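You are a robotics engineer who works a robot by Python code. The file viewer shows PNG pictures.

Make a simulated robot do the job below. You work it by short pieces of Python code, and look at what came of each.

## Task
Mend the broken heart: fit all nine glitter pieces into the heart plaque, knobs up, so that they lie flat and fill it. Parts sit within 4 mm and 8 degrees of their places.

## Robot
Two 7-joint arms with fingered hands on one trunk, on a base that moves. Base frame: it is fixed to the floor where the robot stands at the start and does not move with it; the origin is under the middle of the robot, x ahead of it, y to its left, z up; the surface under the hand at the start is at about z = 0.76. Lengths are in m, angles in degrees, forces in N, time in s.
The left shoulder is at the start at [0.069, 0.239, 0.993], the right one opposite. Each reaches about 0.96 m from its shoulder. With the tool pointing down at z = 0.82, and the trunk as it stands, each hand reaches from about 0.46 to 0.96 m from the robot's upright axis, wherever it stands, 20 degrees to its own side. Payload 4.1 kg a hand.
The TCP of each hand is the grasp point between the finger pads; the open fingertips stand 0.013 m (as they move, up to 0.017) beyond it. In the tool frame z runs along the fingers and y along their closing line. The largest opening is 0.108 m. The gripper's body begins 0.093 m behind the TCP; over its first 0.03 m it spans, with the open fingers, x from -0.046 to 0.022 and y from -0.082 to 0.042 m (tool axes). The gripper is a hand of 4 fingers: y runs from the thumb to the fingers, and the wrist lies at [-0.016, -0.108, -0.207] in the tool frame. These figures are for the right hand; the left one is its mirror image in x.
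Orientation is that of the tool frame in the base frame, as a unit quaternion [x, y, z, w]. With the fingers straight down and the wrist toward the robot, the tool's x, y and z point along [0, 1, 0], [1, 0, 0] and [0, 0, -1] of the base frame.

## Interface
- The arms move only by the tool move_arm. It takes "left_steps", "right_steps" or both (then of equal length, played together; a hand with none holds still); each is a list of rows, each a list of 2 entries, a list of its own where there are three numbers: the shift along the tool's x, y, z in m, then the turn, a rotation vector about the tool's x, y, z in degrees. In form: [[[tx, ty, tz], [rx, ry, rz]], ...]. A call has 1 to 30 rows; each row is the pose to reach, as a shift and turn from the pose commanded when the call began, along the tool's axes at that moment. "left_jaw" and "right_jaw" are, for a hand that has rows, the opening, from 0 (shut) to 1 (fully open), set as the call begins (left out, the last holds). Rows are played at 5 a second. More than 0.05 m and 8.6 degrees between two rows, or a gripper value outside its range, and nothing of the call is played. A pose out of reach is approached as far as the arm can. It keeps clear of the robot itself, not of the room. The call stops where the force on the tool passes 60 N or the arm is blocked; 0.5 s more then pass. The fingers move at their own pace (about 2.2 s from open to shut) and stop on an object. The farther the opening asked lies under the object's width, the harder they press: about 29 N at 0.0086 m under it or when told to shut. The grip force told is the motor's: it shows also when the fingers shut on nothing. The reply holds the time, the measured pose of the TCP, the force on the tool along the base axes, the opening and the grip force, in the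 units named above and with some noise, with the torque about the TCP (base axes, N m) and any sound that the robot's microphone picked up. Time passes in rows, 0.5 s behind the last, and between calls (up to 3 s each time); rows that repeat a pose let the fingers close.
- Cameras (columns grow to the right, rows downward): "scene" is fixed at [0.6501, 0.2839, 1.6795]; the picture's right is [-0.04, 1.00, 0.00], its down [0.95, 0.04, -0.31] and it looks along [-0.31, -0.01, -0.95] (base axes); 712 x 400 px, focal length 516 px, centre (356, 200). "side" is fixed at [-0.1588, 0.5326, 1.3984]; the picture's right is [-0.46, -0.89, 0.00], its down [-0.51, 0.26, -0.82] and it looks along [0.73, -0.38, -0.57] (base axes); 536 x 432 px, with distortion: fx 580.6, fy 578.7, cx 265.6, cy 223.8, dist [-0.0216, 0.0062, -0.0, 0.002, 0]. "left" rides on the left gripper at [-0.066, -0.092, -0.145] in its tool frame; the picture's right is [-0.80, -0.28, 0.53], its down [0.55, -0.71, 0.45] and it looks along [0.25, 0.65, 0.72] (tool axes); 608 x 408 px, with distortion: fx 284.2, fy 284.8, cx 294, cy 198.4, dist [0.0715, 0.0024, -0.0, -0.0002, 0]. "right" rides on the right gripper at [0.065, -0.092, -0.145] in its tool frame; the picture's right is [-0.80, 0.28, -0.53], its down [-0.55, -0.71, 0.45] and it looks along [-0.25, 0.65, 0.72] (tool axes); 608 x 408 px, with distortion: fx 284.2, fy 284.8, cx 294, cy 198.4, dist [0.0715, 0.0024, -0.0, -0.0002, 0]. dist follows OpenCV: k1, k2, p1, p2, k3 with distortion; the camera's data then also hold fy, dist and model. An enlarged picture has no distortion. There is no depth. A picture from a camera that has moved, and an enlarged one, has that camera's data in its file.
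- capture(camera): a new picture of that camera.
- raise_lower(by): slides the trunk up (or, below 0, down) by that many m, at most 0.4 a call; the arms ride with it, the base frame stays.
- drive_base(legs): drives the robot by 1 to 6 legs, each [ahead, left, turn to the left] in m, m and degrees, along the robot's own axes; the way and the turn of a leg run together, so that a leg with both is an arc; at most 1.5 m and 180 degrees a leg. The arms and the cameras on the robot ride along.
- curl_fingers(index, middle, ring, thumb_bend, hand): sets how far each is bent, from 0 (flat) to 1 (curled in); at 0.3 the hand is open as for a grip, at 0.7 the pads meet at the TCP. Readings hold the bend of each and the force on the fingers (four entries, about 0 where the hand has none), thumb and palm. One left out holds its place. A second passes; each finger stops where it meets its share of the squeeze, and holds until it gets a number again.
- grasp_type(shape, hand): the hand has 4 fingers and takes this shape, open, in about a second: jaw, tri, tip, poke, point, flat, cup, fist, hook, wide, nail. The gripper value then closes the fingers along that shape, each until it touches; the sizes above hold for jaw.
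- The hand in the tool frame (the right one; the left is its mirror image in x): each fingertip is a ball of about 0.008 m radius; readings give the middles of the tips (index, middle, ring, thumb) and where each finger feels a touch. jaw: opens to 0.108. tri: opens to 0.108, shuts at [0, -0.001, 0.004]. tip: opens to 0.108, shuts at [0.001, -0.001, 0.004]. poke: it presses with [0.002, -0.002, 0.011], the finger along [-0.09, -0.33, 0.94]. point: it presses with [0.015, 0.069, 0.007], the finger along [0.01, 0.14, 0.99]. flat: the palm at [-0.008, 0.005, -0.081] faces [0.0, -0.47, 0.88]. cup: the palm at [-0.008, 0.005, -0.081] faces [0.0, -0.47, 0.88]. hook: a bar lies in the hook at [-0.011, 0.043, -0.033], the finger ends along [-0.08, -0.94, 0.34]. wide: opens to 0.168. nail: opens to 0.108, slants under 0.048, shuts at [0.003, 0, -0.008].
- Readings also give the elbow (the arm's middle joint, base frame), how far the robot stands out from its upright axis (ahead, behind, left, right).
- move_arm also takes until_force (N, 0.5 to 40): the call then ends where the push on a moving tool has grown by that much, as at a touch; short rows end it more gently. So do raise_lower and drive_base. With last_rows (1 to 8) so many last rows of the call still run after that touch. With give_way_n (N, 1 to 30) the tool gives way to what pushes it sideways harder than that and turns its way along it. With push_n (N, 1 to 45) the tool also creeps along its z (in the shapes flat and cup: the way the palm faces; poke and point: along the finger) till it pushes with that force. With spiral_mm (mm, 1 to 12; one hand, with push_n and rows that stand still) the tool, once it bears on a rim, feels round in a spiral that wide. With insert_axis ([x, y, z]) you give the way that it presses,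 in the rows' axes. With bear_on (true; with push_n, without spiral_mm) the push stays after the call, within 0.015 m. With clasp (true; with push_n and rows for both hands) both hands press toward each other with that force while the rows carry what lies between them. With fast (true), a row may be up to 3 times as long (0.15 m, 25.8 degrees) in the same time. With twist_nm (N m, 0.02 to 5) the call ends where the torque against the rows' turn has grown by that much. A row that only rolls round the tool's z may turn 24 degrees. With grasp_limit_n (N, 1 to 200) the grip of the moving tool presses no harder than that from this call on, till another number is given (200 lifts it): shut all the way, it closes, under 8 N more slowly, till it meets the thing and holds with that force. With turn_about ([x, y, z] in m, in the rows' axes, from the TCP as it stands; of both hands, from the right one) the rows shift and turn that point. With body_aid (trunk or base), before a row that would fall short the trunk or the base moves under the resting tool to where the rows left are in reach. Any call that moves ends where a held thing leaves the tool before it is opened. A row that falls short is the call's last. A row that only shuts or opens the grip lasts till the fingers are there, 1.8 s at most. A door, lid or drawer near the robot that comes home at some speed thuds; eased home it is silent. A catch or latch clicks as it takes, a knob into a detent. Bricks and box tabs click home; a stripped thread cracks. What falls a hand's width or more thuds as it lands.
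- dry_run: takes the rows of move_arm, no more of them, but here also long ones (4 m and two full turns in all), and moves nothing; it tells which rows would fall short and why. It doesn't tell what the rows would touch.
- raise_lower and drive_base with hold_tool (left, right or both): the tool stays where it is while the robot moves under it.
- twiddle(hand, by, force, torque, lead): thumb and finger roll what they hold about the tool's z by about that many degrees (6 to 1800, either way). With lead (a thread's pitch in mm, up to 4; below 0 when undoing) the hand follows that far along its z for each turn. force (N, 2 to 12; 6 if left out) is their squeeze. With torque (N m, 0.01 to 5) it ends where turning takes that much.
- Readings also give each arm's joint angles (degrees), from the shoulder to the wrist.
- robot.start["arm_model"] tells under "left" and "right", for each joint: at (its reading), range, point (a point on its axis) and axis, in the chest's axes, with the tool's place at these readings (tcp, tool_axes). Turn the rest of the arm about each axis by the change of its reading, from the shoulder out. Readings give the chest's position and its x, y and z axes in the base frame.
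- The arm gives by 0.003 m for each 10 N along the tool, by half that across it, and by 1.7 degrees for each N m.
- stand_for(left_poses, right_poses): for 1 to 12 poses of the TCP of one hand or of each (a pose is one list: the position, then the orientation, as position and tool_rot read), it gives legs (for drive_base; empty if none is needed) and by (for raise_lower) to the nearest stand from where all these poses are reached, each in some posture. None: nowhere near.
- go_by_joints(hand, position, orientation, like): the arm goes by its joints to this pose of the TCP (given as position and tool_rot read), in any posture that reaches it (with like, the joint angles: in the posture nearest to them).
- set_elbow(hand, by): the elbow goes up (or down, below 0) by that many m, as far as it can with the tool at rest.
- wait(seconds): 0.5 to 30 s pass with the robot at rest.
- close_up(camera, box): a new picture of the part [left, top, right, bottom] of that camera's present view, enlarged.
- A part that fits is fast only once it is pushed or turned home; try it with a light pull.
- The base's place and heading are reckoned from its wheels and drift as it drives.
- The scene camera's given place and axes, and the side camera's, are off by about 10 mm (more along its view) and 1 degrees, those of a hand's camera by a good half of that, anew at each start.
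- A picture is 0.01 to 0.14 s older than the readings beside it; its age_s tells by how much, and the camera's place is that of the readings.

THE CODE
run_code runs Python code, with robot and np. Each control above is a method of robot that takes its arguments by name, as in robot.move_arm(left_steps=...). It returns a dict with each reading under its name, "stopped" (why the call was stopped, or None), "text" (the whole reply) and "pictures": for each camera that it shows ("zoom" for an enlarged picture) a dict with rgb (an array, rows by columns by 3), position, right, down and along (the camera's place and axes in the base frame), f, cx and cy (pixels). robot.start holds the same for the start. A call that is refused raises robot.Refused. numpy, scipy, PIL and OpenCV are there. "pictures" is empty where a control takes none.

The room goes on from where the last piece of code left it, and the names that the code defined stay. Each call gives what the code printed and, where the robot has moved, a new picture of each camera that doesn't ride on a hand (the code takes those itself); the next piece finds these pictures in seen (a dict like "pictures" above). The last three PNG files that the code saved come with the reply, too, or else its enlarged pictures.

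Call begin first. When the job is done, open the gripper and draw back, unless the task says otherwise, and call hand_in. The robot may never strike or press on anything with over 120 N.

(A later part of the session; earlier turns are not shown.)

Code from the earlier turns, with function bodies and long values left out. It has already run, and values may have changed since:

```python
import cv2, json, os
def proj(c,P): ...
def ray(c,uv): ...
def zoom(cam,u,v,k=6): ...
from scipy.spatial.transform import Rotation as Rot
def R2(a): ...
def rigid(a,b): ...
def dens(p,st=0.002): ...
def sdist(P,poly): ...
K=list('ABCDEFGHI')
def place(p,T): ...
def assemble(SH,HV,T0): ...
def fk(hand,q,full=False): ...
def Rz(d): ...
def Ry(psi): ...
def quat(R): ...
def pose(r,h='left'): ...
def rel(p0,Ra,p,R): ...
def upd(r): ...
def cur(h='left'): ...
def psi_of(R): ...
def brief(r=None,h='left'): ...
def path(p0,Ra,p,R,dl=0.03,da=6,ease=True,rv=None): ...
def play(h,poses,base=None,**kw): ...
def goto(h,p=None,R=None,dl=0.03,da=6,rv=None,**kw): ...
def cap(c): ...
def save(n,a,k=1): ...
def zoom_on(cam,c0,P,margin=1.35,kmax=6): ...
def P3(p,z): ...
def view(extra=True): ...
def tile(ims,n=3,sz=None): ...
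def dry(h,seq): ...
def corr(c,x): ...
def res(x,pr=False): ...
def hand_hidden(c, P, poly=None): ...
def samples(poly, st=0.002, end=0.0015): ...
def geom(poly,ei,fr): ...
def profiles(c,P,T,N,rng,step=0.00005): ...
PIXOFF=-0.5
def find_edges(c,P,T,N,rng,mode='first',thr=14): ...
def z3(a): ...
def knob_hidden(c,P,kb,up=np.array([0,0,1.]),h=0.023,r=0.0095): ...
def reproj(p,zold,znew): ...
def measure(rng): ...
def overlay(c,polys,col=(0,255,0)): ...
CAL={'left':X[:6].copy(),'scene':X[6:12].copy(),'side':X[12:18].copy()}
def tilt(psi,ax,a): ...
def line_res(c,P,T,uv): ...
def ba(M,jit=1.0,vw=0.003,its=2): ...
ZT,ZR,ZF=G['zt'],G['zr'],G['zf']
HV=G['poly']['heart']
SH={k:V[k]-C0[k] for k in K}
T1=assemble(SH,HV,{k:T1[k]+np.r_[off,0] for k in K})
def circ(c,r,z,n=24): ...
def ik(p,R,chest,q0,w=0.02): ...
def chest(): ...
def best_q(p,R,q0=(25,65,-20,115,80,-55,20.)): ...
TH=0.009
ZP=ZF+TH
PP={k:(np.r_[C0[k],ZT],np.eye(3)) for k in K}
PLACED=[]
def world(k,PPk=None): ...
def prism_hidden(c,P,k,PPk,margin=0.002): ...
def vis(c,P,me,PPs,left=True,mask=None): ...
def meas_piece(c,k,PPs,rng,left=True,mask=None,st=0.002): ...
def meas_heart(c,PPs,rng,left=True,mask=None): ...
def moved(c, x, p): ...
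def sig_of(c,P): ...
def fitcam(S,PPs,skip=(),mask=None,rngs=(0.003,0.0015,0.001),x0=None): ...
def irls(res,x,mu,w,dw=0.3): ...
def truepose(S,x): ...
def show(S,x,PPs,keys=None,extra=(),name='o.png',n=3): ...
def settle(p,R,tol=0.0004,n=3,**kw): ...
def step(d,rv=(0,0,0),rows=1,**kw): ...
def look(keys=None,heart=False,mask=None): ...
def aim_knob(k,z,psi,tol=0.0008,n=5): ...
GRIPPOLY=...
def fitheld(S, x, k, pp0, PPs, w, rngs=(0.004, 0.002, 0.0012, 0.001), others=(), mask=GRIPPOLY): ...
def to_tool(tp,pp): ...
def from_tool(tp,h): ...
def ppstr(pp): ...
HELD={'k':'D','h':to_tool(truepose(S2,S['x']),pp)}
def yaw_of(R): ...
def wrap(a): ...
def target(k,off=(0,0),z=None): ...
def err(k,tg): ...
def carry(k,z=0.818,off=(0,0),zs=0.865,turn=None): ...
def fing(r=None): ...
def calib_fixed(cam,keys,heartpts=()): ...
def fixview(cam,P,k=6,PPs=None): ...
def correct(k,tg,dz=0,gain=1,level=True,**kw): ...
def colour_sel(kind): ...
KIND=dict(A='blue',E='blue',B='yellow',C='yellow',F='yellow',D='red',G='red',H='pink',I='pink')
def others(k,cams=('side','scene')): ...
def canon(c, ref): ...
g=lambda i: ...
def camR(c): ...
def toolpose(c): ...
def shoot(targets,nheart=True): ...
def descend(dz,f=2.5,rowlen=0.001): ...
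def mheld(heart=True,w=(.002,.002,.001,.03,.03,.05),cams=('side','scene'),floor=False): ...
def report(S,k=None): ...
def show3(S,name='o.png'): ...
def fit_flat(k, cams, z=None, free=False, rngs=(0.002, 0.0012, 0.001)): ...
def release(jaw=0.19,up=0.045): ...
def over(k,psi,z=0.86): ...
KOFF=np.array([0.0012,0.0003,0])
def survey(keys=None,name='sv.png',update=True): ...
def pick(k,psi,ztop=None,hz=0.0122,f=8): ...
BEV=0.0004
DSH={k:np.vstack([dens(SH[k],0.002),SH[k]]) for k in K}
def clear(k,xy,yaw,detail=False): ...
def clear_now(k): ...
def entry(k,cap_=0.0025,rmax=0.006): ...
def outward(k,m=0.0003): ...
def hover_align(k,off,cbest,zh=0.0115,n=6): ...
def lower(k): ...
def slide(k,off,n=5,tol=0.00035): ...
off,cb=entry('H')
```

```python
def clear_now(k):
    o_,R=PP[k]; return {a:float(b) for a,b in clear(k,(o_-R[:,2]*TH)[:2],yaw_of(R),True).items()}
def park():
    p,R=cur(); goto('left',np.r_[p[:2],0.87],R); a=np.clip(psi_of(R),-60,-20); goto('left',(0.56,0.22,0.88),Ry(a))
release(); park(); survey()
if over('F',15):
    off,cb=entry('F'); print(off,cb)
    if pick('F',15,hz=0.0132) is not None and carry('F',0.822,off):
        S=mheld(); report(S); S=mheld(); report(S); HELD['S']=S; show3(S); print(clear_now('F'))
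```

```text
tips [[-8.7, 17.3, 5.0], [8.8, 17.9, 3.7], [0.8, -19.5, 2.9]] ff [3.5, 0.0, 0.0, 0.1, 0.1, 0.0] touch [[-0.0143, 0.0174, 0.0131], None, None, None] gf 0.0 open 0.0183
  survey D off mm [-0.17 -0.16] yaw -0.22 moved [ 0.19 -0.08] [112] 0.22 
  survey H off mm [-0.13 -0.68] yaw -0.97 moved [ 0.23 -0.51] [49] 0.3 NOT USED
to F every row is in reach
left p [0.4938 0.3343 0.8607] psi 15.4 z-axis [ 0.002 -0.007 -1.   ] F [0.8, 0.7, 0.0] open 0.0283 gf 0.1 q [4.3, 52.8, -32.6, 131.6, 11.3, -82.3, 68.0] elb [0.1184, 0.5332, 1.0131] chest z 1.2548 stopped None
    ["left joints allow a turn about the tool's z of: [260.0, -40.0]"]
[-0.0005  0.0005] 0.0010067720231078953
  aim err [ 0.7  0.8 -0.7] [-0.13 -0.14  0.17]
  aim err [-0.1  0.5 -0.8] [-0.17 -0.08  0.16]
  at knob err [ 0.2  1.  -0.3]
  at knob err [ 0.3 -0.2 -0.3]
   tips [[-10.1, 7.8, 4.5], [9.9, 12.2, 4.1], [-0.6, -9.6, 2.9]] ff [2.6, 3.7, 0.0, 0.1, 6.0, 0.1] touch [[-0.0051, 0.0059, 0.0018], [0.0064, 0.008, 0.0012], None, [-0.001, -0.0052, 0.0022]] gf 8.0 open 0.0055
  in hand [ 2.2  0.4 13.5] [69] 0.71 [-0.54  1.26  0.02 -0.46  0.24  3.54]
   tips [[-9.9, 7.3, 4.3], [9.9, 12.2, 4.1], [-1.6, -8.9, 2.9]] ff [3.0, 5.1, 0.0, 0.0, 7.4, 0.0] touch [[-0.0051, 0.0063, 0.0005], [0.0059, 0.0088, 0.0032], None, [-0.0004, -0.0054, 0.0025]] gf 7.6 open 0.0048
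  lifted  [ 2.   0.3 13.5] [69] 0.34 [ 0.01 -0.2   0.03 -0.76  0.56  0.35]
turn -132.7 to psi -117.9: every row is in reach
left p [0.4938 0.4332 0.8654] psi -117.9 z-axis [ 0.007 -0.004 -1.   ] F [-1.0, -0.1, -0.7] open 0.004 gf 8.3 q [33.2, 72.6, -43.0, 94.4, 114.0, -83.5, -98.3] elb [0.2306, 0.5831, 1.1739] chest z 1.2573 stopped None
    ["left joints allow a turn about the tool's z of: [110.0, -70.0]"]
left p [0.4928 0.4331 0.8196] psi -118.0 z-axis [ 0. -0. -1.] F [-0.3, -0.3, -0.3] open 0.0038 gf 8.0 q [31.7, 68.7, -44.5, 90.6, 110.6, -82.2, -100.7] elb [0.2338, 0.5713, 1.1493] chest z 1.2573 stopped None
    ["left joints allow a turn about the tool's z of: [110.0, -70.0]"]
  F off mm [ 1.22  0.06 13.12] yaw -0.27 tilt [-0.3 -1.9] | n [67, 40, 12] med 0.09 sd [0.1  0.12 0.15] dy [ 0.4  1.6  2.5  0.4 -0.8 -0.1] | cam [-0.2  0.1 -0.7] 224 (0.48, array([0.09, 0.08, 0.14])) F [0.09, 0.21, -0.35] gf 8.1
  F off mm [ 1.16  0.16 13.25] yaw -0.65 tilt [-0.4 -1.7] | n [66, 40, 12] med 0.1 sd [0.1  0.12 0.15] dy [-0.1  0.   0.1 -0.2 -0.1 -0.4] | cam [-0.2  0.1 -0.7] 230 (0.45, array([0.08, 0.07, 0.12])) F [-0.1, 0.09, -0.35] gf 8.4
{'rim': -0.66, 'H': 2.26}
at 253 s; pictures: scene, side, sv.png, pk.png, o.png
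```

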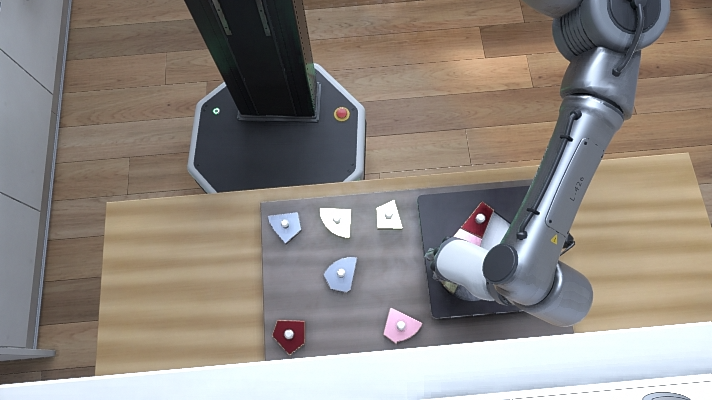

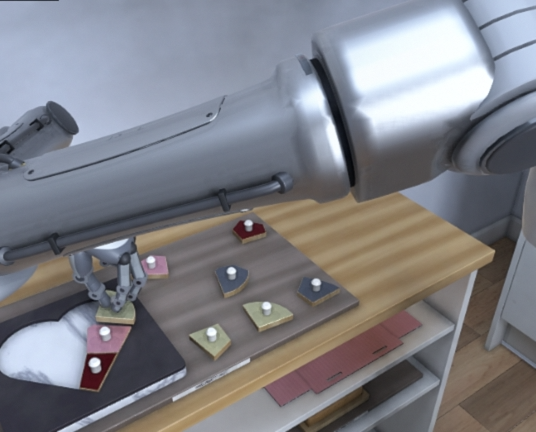

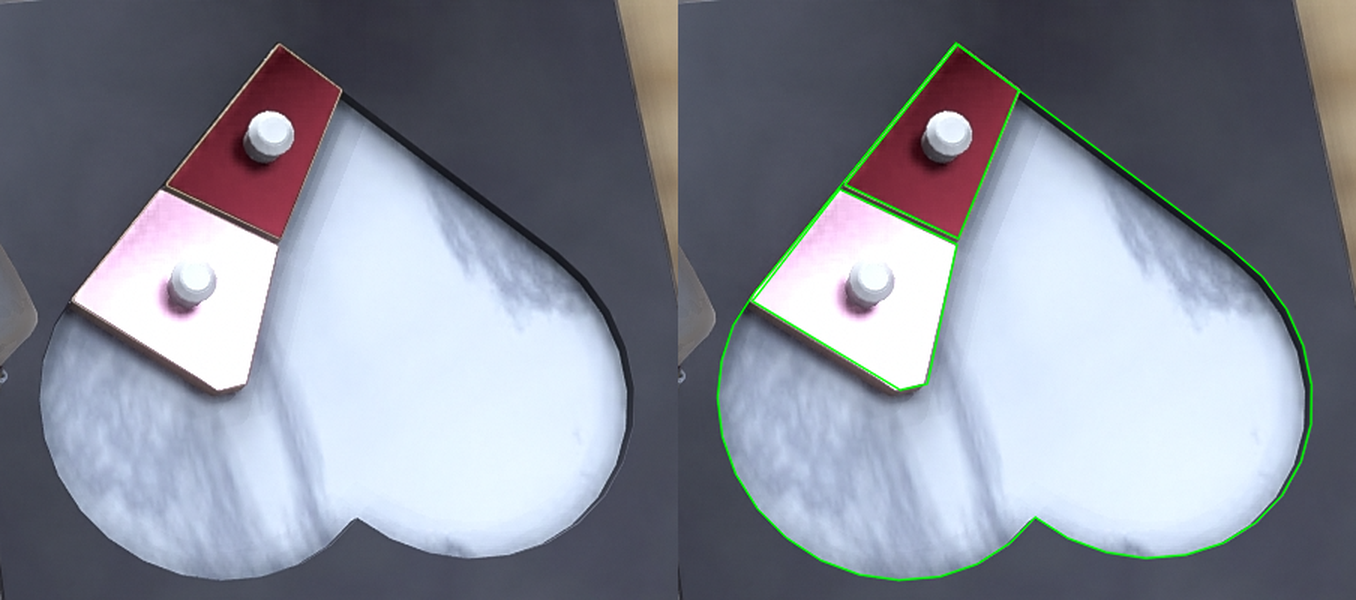

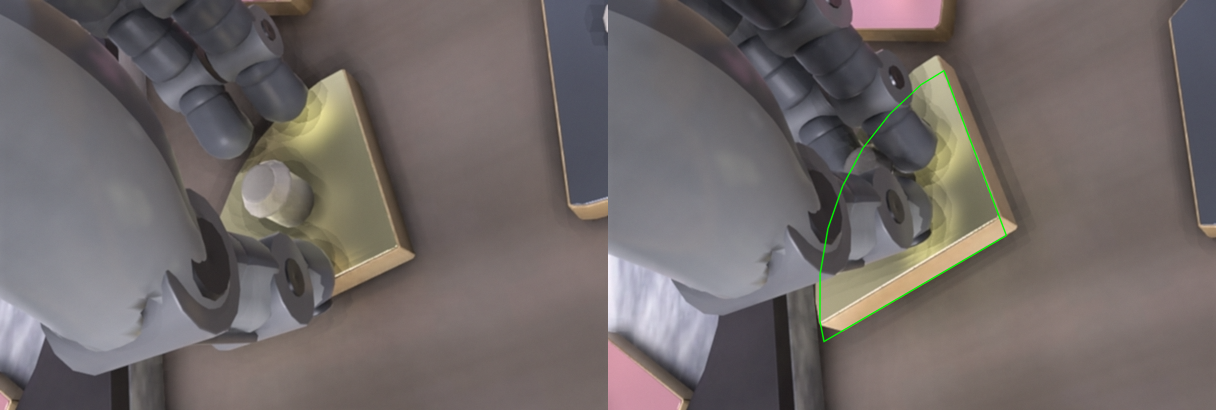

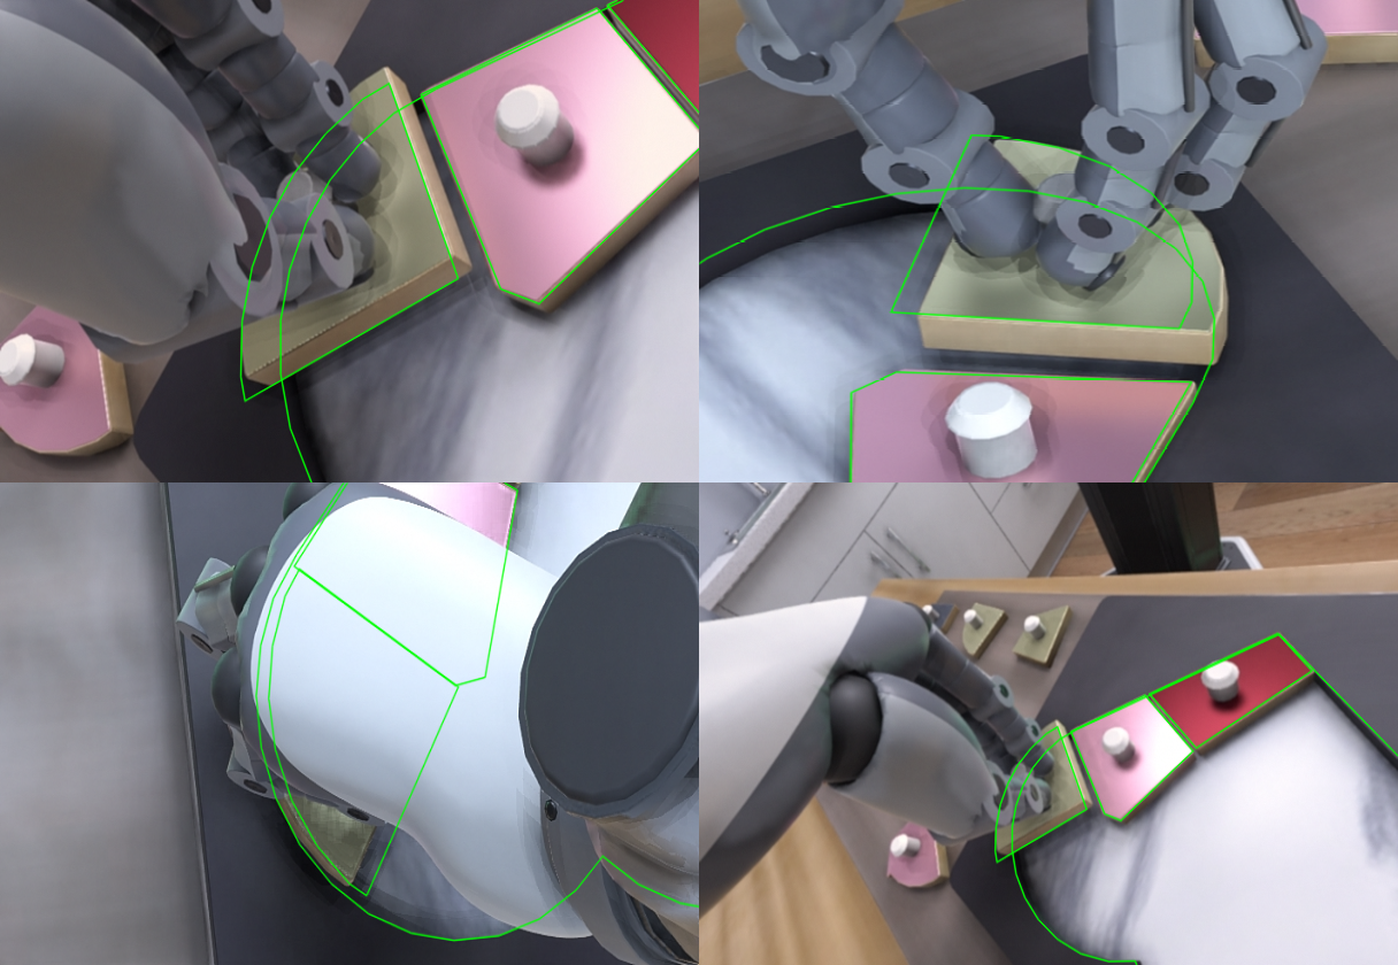

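```python
def colour_sel(kind):
    def sel(c,P,pp):
        d=pp[0]-P; Q=P+d/np.linalg.norm(d,axis=1)[:,None]*0.0018; uv=(proj(c,Q)+PIXOFF).astype(np.float32)
        col=cv2.remap(cv2.GaussianBlur(c['rgb'],(5,5),0),uv[:,:1],uv[:,1:],cv2.INTER_LINEAR)[:,0].astype(float); r,g,b=col.T
        wh=(col.min(1)>225)&(r>=b-3)
        if kind=='red': return (r>1.5*g)&(r>25)
        if kind=='pink': return ((r>1.08*g)&(b>1.02*g))|wh
        if kind=='yellow': return ((g>1.06*b)&(g>0.95*r))|wh
        return (b>1.2*r)
    return sel
def coarse(c,k,pp,span=0.006,aspan=16):
    img=cv2.GaussianBlur(c['rgb'],(5,5),0).astype(np.float32)+2; ch=img/img.sum(-1,keepdims=True); H,W=img.shape[:2]
    def at(A,P):
        uv=proj(c,P); u=np.clip(np.round(uv[...,0]).astype(int),0,W-1); v=np.clip(np.round(uv[...,1]).astype(int),0,H-1); return A[v,u]
    o_,R=pp; gx=np.array([(a,b) for a in np.arange(-.04,.04,.002) for b in np.arange(-.04,.04,.002)]); gx=gx[sdist(gx,SH[k])<-0.004]
    P=z3(gx)@R.T+o_; ok=~hand_hidden(c,P,GRIPPOLY); ref=np.median(at(ch,P[ok]),0)
    sg=0.09 if KIND[k]=='red' else 0.028
    M=np.exp(-((ch-ref)**2).sum(-1)/sg**2/2)
    u,v=np.meshgrid(np.arange(0,W,4),np.arange(0,H,4)); Pg=c['position']+ray(c,np.stack([u,v],-1).reshape(-1,2).astype(float))*0.2
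    vm=cv2.resize((~hand_hidden(c,Pg,GRIPPOLY)).reshape(u.shape).astype(np.float32),(W,H)); M=(M-0.5)*vm
    ei,fr=samples(SH[k],0.002); p,t,n=geom(SH[k],ei,fr); pin=np.vstack([p-n*0.0007,p-n*0.002]); pout=np.vstack([p+n*0.0007,p+n*0.002])
    d=np.arange(-span,span+1e-9,0.0005); D=np.array([(a,b,0) for a in d for b in d]); best=(-1e9,)
    for a in np.arange(-aspan,aspan+.1,1.0):
        Rn=Rz(a)@R; s=at(M,(z3(pin)@Rn.T+o_)[None]+D[:,None]).sum(1)-at(M,(z3(pout)@Rn.T+o_)[None]+D[:,None]).sum(1); j=s.argmax()
        if s[j]>best[0]: best=(s[j],D[j],a)
    print('  coarse',round(float(best[0]),1),best[1][:2]*1000,best[2]); return (o_+best[1],Rz(best[2])@R)
pp,n,med=fit_flat('H',[(fixview('side',PP['H'][0])[0],False),(moved(S['z']['H'],S['x'],S['pose'][0]),True)]); print(ppstr(pp),n,med,(pp[0]-target('H')[0])*1000); PP['H']=pp
HELD['h']=(np.array([0.002,0.0003,0.0127]),HELD['h'][1]); S=shoot(PP,False); g=from_tool(S['pose'],HELD['h']); g=(g[0],Rz(yaw_of(g[1])))
g=coarse(S['z']['F'],'F',g); pp,info=fitheld(S,np.zeros(6),'F',g,{},[.002,.002,.0004,.02,.02,.05],rngs=(0.0015,0.001)); HELD['h']=to_tool(S['pose'],pp); print(HELD['h'][0]*1000,info)
S=mheld(); report(S); S=mheld(); report(S); HELD['S']=S; show3(S); print(clear_now('F'),HELD['h'][0]*1000)
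```

```text
o [0.4502 0.4553 0.7967] yaw -59.82 tilt [-0. -0.] [112, 122] 0.44 [-0.42292101 -0.62953547  0.06480341]
  coarse 54.2 [-3.  -3.5] 0.0
[ 1.70748603  4.56799494 12.67586064] {'n': [60], 'med': np.float64(0.19), 'sd_mm': array([0.11, 0.26, 0.37]), 'sd_deg': array([0.57, 0.54, 0.3 ]), 'y': array([ 0.73, -0.13,  0.02,  1.17,  0.63, -0.21])}
  F off mm [-1.52 -4.31 12.76] yaw -0.70 tilt [ 0.3 -2.4] | n [60, 72, 20] med 0.3 sd [0.09 0.08 0.13] dy [-0.   0.9  1.2  1.2 -0.3  0.2] | cam [-0.2  0.1 -0.6] 230 (0.3, array([0.07, 0.07, 0.12])) F [0.27, 0.21, 0.4] gf 7.8
  F off mm [-1.54 -4.27 12.76] yaw -0.66 tilt [ 0.3 -2.5] | n [60, 72, 20] med 0.41 sd [0.09 0.08 0.13] dy [-0.   0.   0.   0.1 -0.1  0. ] | cam [-0.2  0.1 -0.6] 230 (0.31, array([0.07, 0.07, 0.12])) F [-0.14, -0.03, -0.45] gf 8.0
{'rim': -3.14, 'H': 2.07} [ 1.21627754  3.76054985 11.46117992]
at 254 s; pictures: scene, side, o.png
```

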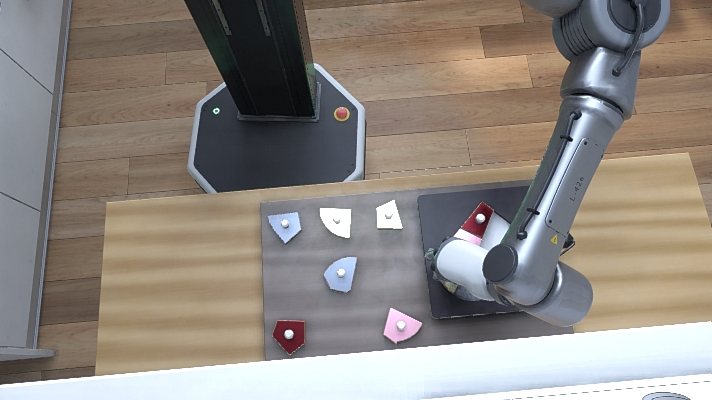

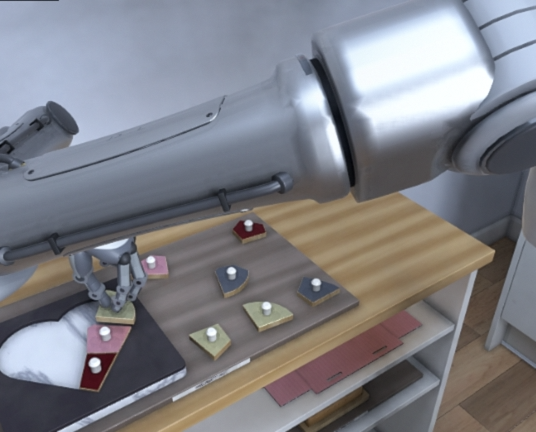

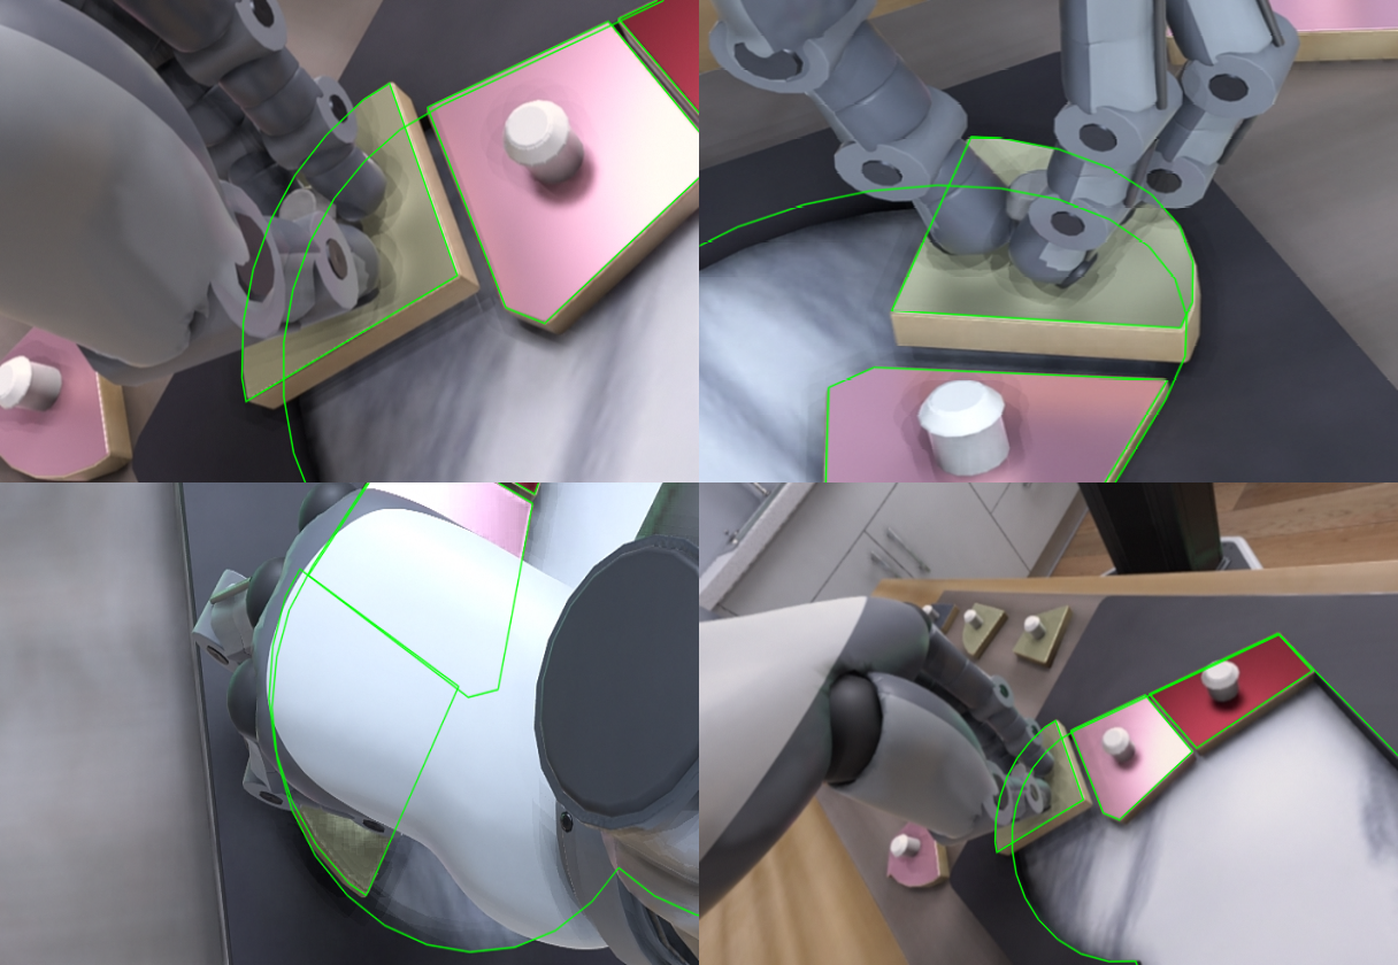

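```python
from scipy.optimize import minimize
def target(k,off=(0,0),z=None):
    return (np.r_[T1[k][:2]+np.array(off[:2]),ZP if z is None else z],Rz(np.degrees(T1[k][2])+(off[2] if len(off)>2 else 0)))
def entry(k,cap_=0.0022):
    y=np.degrees(T1[k][2])
    def f(v): return -(min(clear(k,T1[k][:2]+v[:2]/1000,y+v[2]),cap_)*1000-0.08*np.hypot(v[0],v[1])-0.04*abs(v[2]))
    inw=-outward(k,1.0) ; best=None
    for v0 in ([0,0,0],np.r_[inw*3,0],np.r_[inw*3,4],np.r_[inw*3,-4]):
        s=minimize(f,np.array(v0,float),method='Nelder-Mead',options=dict(maxfev=250,xatol=0.05,fatol=0.005,initial_simplex=np.array(v0,float)+np.vstack([np.zeros(3),np.eye(3)*1.5])))
        if best is None or s.fun<best.fun: best=s
    v=best.x; return np.r_[v[:2]/1000,v[2]],clear(k,T1[k][:2]+v[:2]/1000,y+v[2])
def slide(k,off,n=5,tol=0.0004):
    for i in range(n):
        e,a=err(k,target(k,off))
        if np.linalg.norm(e[:2])<tol and abs(a)<0.7: return True
        if i>1 and np.linalg.norm(HELD['S']['r']['left_mean force'][:2])>1.2 and np.linalg.norm(e[:2])<0.0007: return True
        r=correct(k,target(k,off),level=False,gain=(0.9 if np.linalg.norm(e[:2])>0.002 else 1),until_force=3); S=mheld(); report(S); print('     clear',clear_now(k),r['stopped'] and 'FORCE'); HELD['S']=S
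        if r['stopped']: return False
    return False
off,cb=entry('F'); print(off,cb)
if hover_align('F',off,cb) and lower('F'): print(slide('F',outward('F')))
show3(HELD['S'])
```

```text
[-0.00029362  0.00028116  0.00455242] 0.0007628457099692978
  F off mm [-0.55  0.65 11.67] yaw 0.27 tilt [ 0.1 -0.2] | n [60, 73, 19] med 0.52 sd [0.1  0.07 0.13] dy [ 0.   0.   0.   0.  -0.2  0.2] | cam [-0.5 -1.  -0.1] 227 (0.3, array([0.07, 0.07, 0.13])) F [0.05, -0.34, 0.13] gf 8.2
     clear {'rim': 1.13, 'H': 0.23}
  F off mm [-0.6   0.71 11.67] yaw 0.26 tilt [ 0.1 -0.2] | n [60, 72, 19] med 0.52 sd [0.1  0.07 0.13] dy [-0. -0.  0.  0.  0. -0.] | cam [-0.4 -1.1 -0.1] 226 (0.3, array([0.07, 0.07, 0.12])) F [0.31, 0.3, -0.17] gf 7.8
     clear {'rim': 1.17, 'H': 0.16}
  F off mm [ 0.88  0.6  11.59] yaw 1.02 tilt [-0.7  0.4] | n [61, 73, 19] med 0.38 sd [0.09 0.08 0.13] dy [ 0.4  0.2  0.3 -0.6 -0.9  0.8] | cam [-0.  -0.2  0.2] 230 (0.33, array([0.07, 0.07, 0.13])) F [0.07, 0.05, -0.02] gf 7.6
     clear {'rim': 0.15, 'H': 1.36}
  F off mm [-0.48  0.23 11.98] yaw -0.17 tilt [-0.  -0.1] | n [61, 72, 19] med 0.29 sd [0.09 0.08 0.13] dy [-0.   0.   0.1  0.2  0.  -0.2] | cam [-0.1 -0.7  0.2] 223 (0.36, array([0.09, 0.08, 0.14])) F [-0.15, 0.23, 0.07] gf 8.0
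     clear {'rim': 0.84, 'H': 0.69}
  descend: stopped in row 14 (left  F [0.7, 0.2, 0.5]
  F off mm [-0.61  0.38  0.23] yaw 0.47 tilt [ 0.1 -0.7] | n [61, 72, 18] med 0.62 sd [0.1  0.07 0.13] dy [ 0.   0.2 -0.   0.5  0.2  0.7] | cam [-0.  -0.7  0.5] 231 (0.29, array([0.07, 0.07, 0.1 ])) F [-0.04, 0.14, 0.88] gf 8.2
     clear {'rim': 0.87, 'H': 0.19}
  F off mm [-0.05 -0.38  0.11] yaw -0.44 tilt [ 0.5 -0.7] | n [61, 73, 18] med 0.67 sd [0.1  0.07 0.13] dy [-0.1 -0.1 -0.   0.   0.2 -0.4] | cam [-1.  -1.   0.1] 226 (0.3, array([0.08, 0.07, 0.12])) F [0.24, -0.17, 0.48] gf 7.8
     clear {'rim': 0.18, 'H': 1.36} None
True
at 265 s; pictures: scene, side, o.png
```

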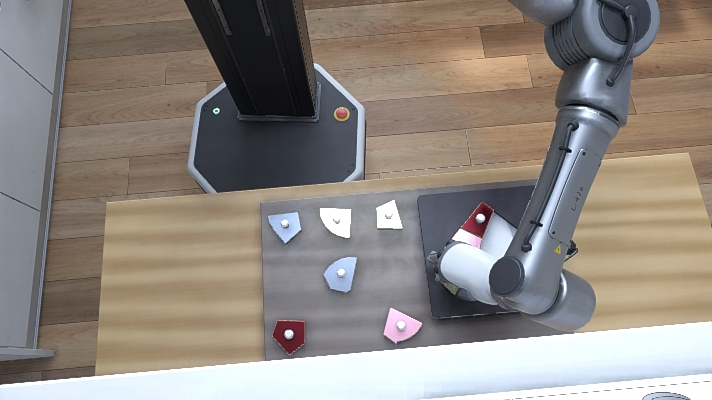

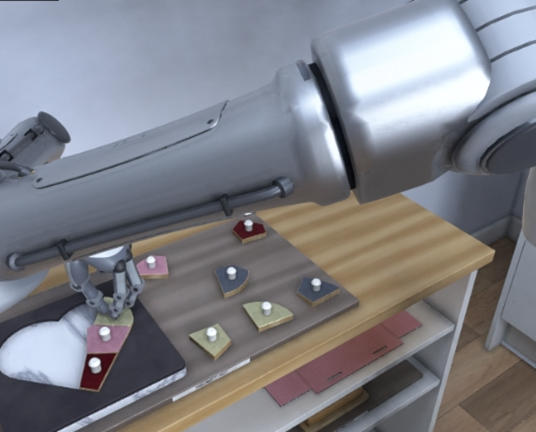

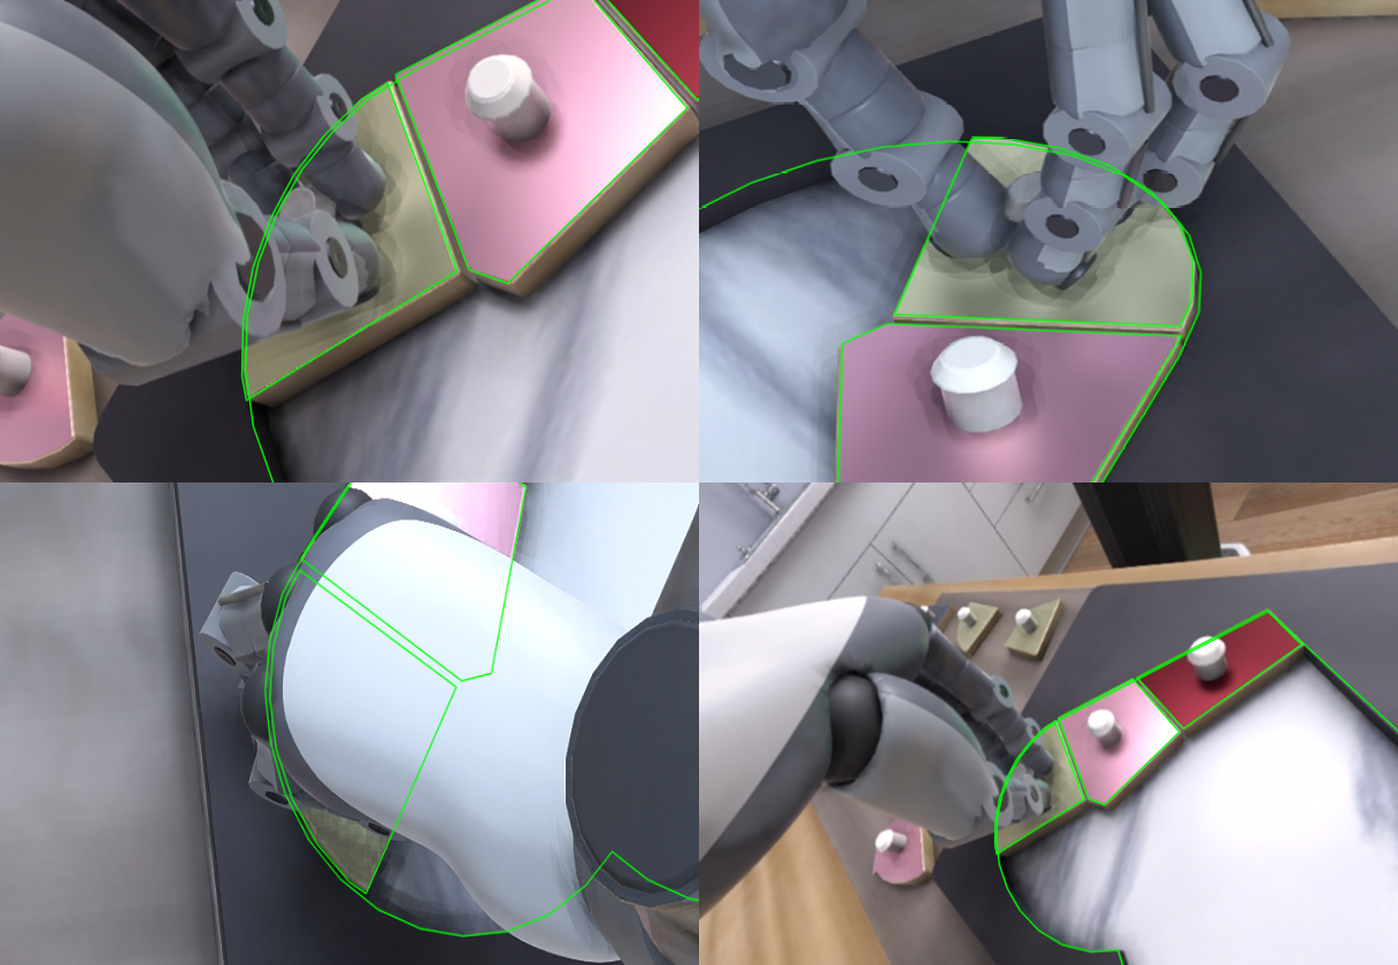

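```python
KOFF=np.array([0.0012,0.002,0])
def pick(k,psi,hz=0.0132,f=8):
    zt=PP[k][0][2]
    p,R=cur(); goto('left',np.r_[PP[k][0][:2],zt+0.036],Ry(psi),dl=0.012)
    S=aim_knob(k,zt+0.036,psi,0.001,3); pt,Rt=S['true']
    r=step((0,0,zt+hz+0.0005-pt[2]),rows=8,until_force=3)
    if r['stopped']: print('touch on the way down',r['stopped']); return None
    S=look(); pt,Rt=S['true']; e=np.r_[PP[k][0][:2],zt+hz]-Rt@KOFF-pt; print('  at knob err',(e*1000).round(1))
    if np.abs(e).max()>0.0008:
        step(e,rows=2,until_force=3); S=look(); pt,Rt=S['true']; e=np.r_[PP[k][0][:2],zt+hz]-Rt@KOFF-pt; print('  at knob err',(e*1000).round(1))
    r=upd(robot.move_arm(left_steps=[[[0,0,0],[0,0,0]]]*8,left_jaw=0.0,grasp_limit_n=f)); fing()
    if k in PLACED: PLACED.remove(k)
    h=to_tool(S['true'],PP[k]); HELD.update(k=k,h=(np.array([0.001,0.002,0.0113]),h[1]))
    r=step((0,0,0.02),rows=5); fing()
    S3=shoot(PP,False); g=coarse(S3['z'][k],k,from_tool(S3['pose'],HELD['h']))
    pp,info=fitheld(S3,np.zeros(6),k,g,{},[.002,.002,.0003,.02,.02,.05],rngs=(0.0015,0.001)); HELD['h']=to_tool(S3['pose'],pp); PP[k]=pp
    print('  lifted ',(HELD['h'][0]*1000).round(1),info['n'],info['med'],info['y'])
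    save('pk.png',tile([S['z'][k],overlay(S3['z'][k],[world(k)])],2)); return S3
release(); park(); survey()
if over('E',55):
    off,cb=entry('E'); print(off,cb)
    if pick('E',55) is not None and carry('E',0.822,off,turn=-199):
        S=mheld(); report(S); S=mheld(); report(S); HELD['S']=S; show3(S); print(clear_now('E'),HELD['h'][0]*1000)
```

```text
tips [[-10.0, 17.3, 3.3], [8.5, 17.5, 4.7], [1.3, -19.1, 2.4]] ff [0.6, 0.0, 0.1, 0.0, 0.4, 0.0] touch [[-0.0129, 0.0182, 0.013], None, None, [-0.0001, -0.0189, 0.0125]] gf 0.0 open 0.0188
  survey D off mm [-0.4  -0.13] yaw -0.87 moved [-0.23  0.03] [112] 0.24 
  survey H off mm [-1.22  0.78] yaw -2.43 moved [-0.8   1.41] [122] 0.65 
  survey F off mm [-2.36 -1.16] yaw -4.52 moved [-2.31 -0.78] [103] 0.86 
to E every row is in reach
left p [0.5023 0.2383 0.86  ] psi 55.2 z-axis [ 0.003  0.001 -1.   ] F [0.3, 0.8, 0.9] open 0.0319 gf 0.0 q [10.4, 9.3, -27.6, 117.3, -26.7, -115.3, 72.0] elb [0.1678, 0.2802, 0.8888] chest z 1.2573 stopped None
    ["left joints allow a turn about the tool's z of: [320.0, -20.0]"]
[-4.81510774e-04 -7.63629790e-04 -1.18380870e+00] 0.0014299914918822734
  aim err [-3.3 -1.4 -1. ] [ 0.04  0.   -0.05]
  aim err [ 0.7  1.1 -0.8] [ 0.03  0.01 -0.04]
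  aim err [ 0.6  0.1 -0.5] [ 0.04 -0.01 -0.04]
  at knob err [ 0.9  0.3 -0.6]
  at knob err [ 0.9  0.2 -0.7]
   tips [[-8.7, 7.4, 4.3], [10.5, 9.4, 6.0], [0.6, -11.6, 3.2]] ff [2.2, 4.0, 0.0, 0.0, 5.4, 0.1] touch [[-0.0038, 0.0048, 0.0019], [0.0057, 0.0061, 0.0027], None, [0.0003, -0.0058, 0.0013]] gf 5.9 open 0.0047
   tips [[-9.1, 6.6, 3.2], [9.0, 9.8, 5.5], [0.6, -11.6, 3.2]] ff [2.3, 5.1, 0.0, 0.0, 6.6, 0.0] touch [[-0.0046, 0.0052, 0.0022], [0.006, 0.0058, 0.0032], None, [0.0003, -0.0058, 0.0013]] gf 7.7 open 0.0041
  coarse 66.1 [5.20417043e-15 5.20417043e-15] 10.0
  lifted  [ 0.4  2.2 11.2] [50] 0.31 [ 0.61 -0.2   0.11 -0.6  -1.65 -1.52]
turn -208.4 to psi -153.6: every row is in reach
left p [0.5192 0.4741 0.8636] psi -153.4 z-axis [ 0.002 -0.001 -1.   ] F [0.0, 0.7, 0.1] open 0.0035 gf 7.9 q [44.7, 65.5, -52.7, 81.7, 105.7, -103.6, -130.1] elb [0.2904, 0.5481, 1.1706] chest z 1.2595 stopped None
    ["left joints allow a turn about the tool's z of: [60.0, -110.0]"]
left p [0.5169 0.4754 0.821 ] psi -153.5 z-axis [ 0.001 -0.003 -1.   ] F [0.3, -0.7, -0.3] open 0.0039 gf 7.4 q [42.7, 62.1, -53.7, 77.5, 102.5, -101.3, -133.2] elb [0.296, 0.5374, 1.148] chest z 1.2595 stopped None
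    ["left joints allow a turn about the tool's z of: [60.0, -110.0]"]
  E off mm [ 0.59 -1.13 14.35] yaw -0.09 tilt [-2.4 -2.2] | n [50, 67, 26] med 0.89 sd [0.07 0.09 0.11] dy [ 0.6  0.3 -0.   0.9 -3.4  1.1] | cam [-0.2 -0.1  1.1] 210 (0.36, array([0.07, 0.09, 0.1 ])) F [0.35, 0.28, -0.16] gf 7.9
  E off mm [ 0.67 -1.03 14.33] yaw -0.44 tilt [-2.4 -2.5] | n [50, 65, 26] med 0.87 sd [0.07 0.08 0.11] dy [ 0.1  0.1 -0.   0.4 -0.1 -0.3] | cam [-0.2 -0.   1.1] 211 (0.34, array([0.07, 0.09, 0.1 ])) F [0.03, 0.39, -0.49] gf 8.7
{'rim': -0.26, 'H': 2.86, 'F': 2.11} [ 0.39784079  1.41058416 11.28437207]
at 311 s; pictures: scene, side, sv.png, pk.png, o.png
```

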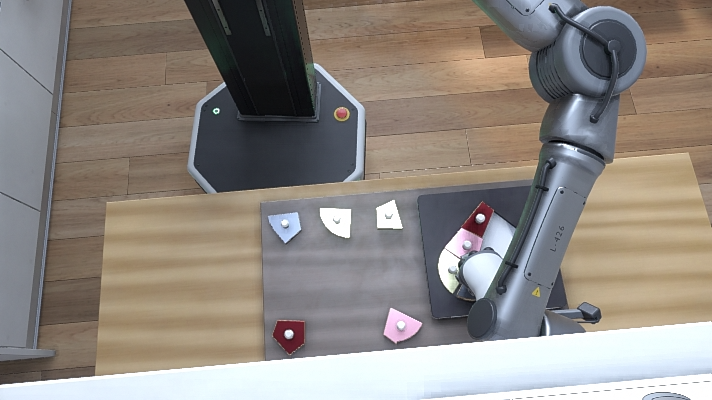

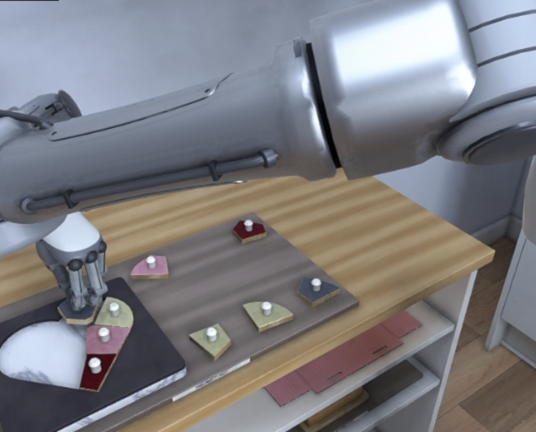

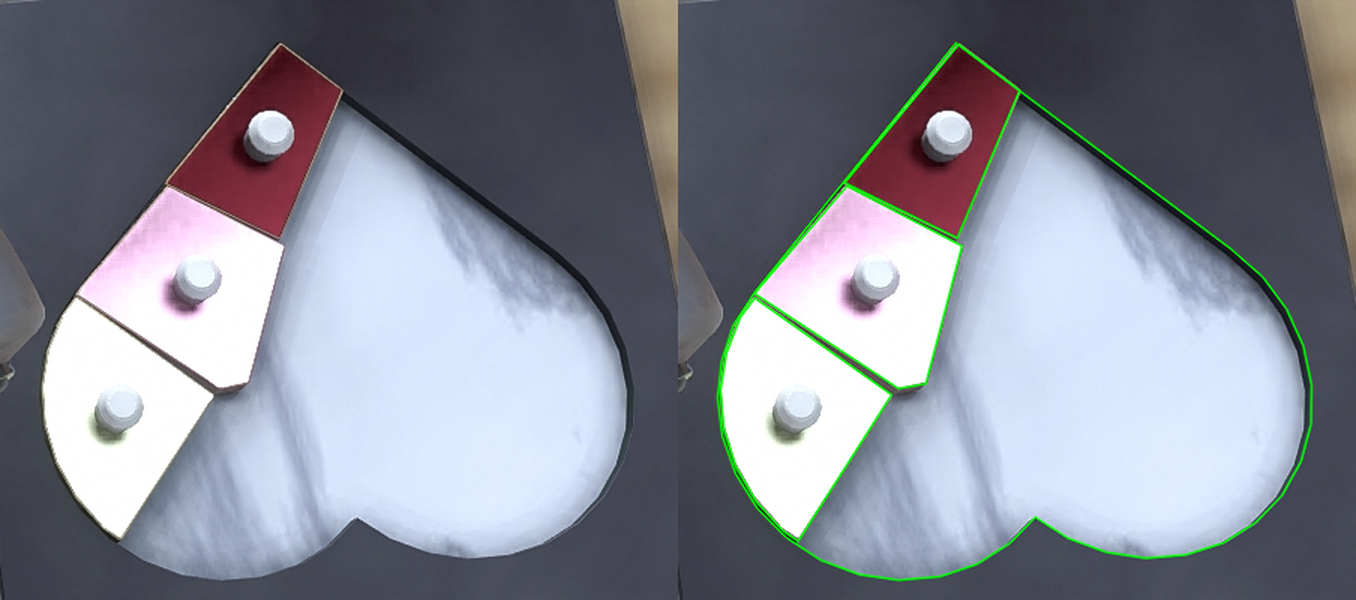

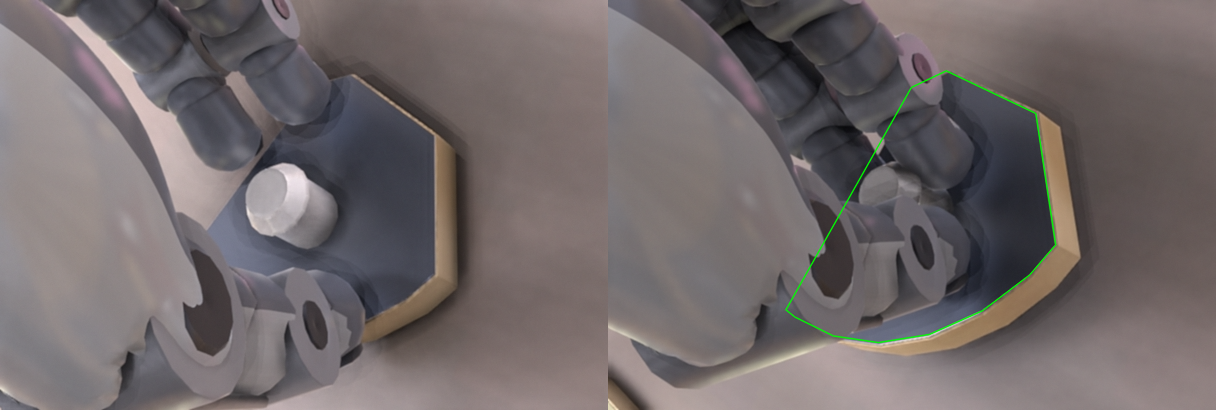

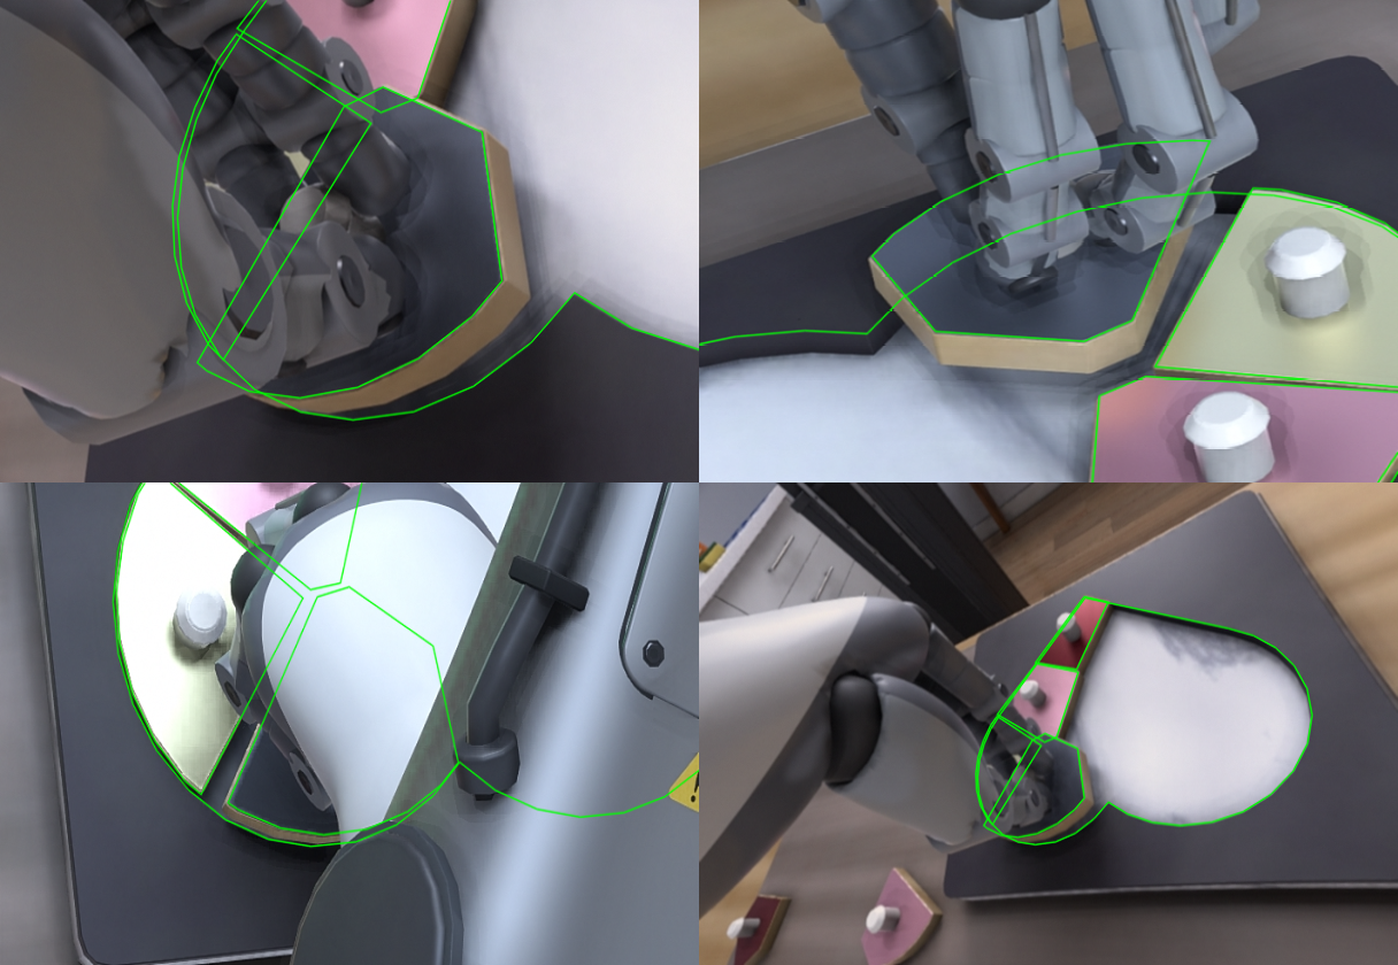

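```python
def colour_sel(kind):
    def sel(c,P,pp):
        d=pp[0]-P; d/=np.linalg.norm(d,axis=1)[:,None]
        def col(Q,bl):
            uv=(proj(c,Q)+PIXOFF).astype(np.float32); im=cv2.GaussianBlur(c['rgb'],(bl,bl),0) if bl>1 else c['rgb']
            return cv2.remap(im,uv[:,:1],uv[:,1:],cv2.INTER_LINEAR)[:,0].astype(float)
        cl=col(P+d*0.0018,5); r,g,b=cl.T; wh=(cl.min(1)>225)&(r>=b-3)
        if kind=='red': return (r>1.5*g)&(r>25)
        if kind=='pink': return ((r>1.08*g)&(b>1.02*g))|wh
        if kind=='yellow': return ((g>1.06*b)&(g>0.95*r))|wh
        wood=np.max([(lambda q:q[:,0]-q[:,2])(col(P-d*s,1)) for s in np.arange(-0.0012,0.0016,0.0002)],0)
        return (b>1.08*r)&(wood>4)
    return sel
for i in range(2): S=mheld(); report(S)
HELD['S']=S; show3(S); print(clear_now('E'),HELD['h'][0]*1000)
for cam in (['side'],['scene']):
    pp,info=fitheld(S,S['x'],'E',PP['E'],{j:PP[j] for j in PLACED},(.002,.002,.002,.05,.05,.05),(0.0015,0.001,0.001),others=[S['O'][0 if cam==['side'] else 1]]); print(cam,ppstr(pp),info)
```

```text
E off mm [ 0.57 -1.2  14.23] yaw -0.20 tilt [-1.6 -1.7] | n [50, 51, 28] med 0.7 sd [0.09 0.11 0.17] dy [-0.1 -0.2 -0.1 -0.9  0.9  0.2] | cam [-0.2 -0.   1.1] 210 (0.36, array([0.07, 0.09, 0.1 ])) F [0.2, -0.31, -0.34] gf 8.0
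  E off mm [ 0.54 -1.26 14.15] yaw -0.16 tilt [-1.4 -1.3] | n [50, 51, 28] med 0.81 sd [0.09 0.11 0.17] dy [-0.  -0.1 -0.1 -0.4  0.2  0. ] | cam [-0.2 -0.   1. ] 210 (0.38, array([0.08, 0.09, 0.1 ])) F [0.23, 0.1, -0.15] gf 7.8
{'rim': -0.11, 'H': 2.43, 'F': 1.49} [ 0.53688821  1.66097526 11.47151994]
['side'] o [0.5169 0.4722 0.811 ] yaw 161.15 tilt [-2.   -1.42] {'n': [50, 51], 'med': np.float64(0.46), 'sd_mm': array([0.12, 0.15, 0.19]), 'sd_deg': array([0.81, 0.51, 0.38]), 'y': array([ 0.06,  0.18,  0.21,  0.12, -0.65,  0.26])}
['scene'] o [0.5167 0.4717 0.8102] yaw 161.60 tilt [-1.1  -1.33] {'n': [51, 28], 'med': np.float64(0.42), 'sd_mm': array([0.13, 0.2 , 0.45]), 'sd_deg': array([1.31, 0.81, 0.42]), 'y': array([-0.19, -0.35, -0.55,  0.01,  0.24,  0.71])}
at 312 s; pictures: scene, side, o.png
```

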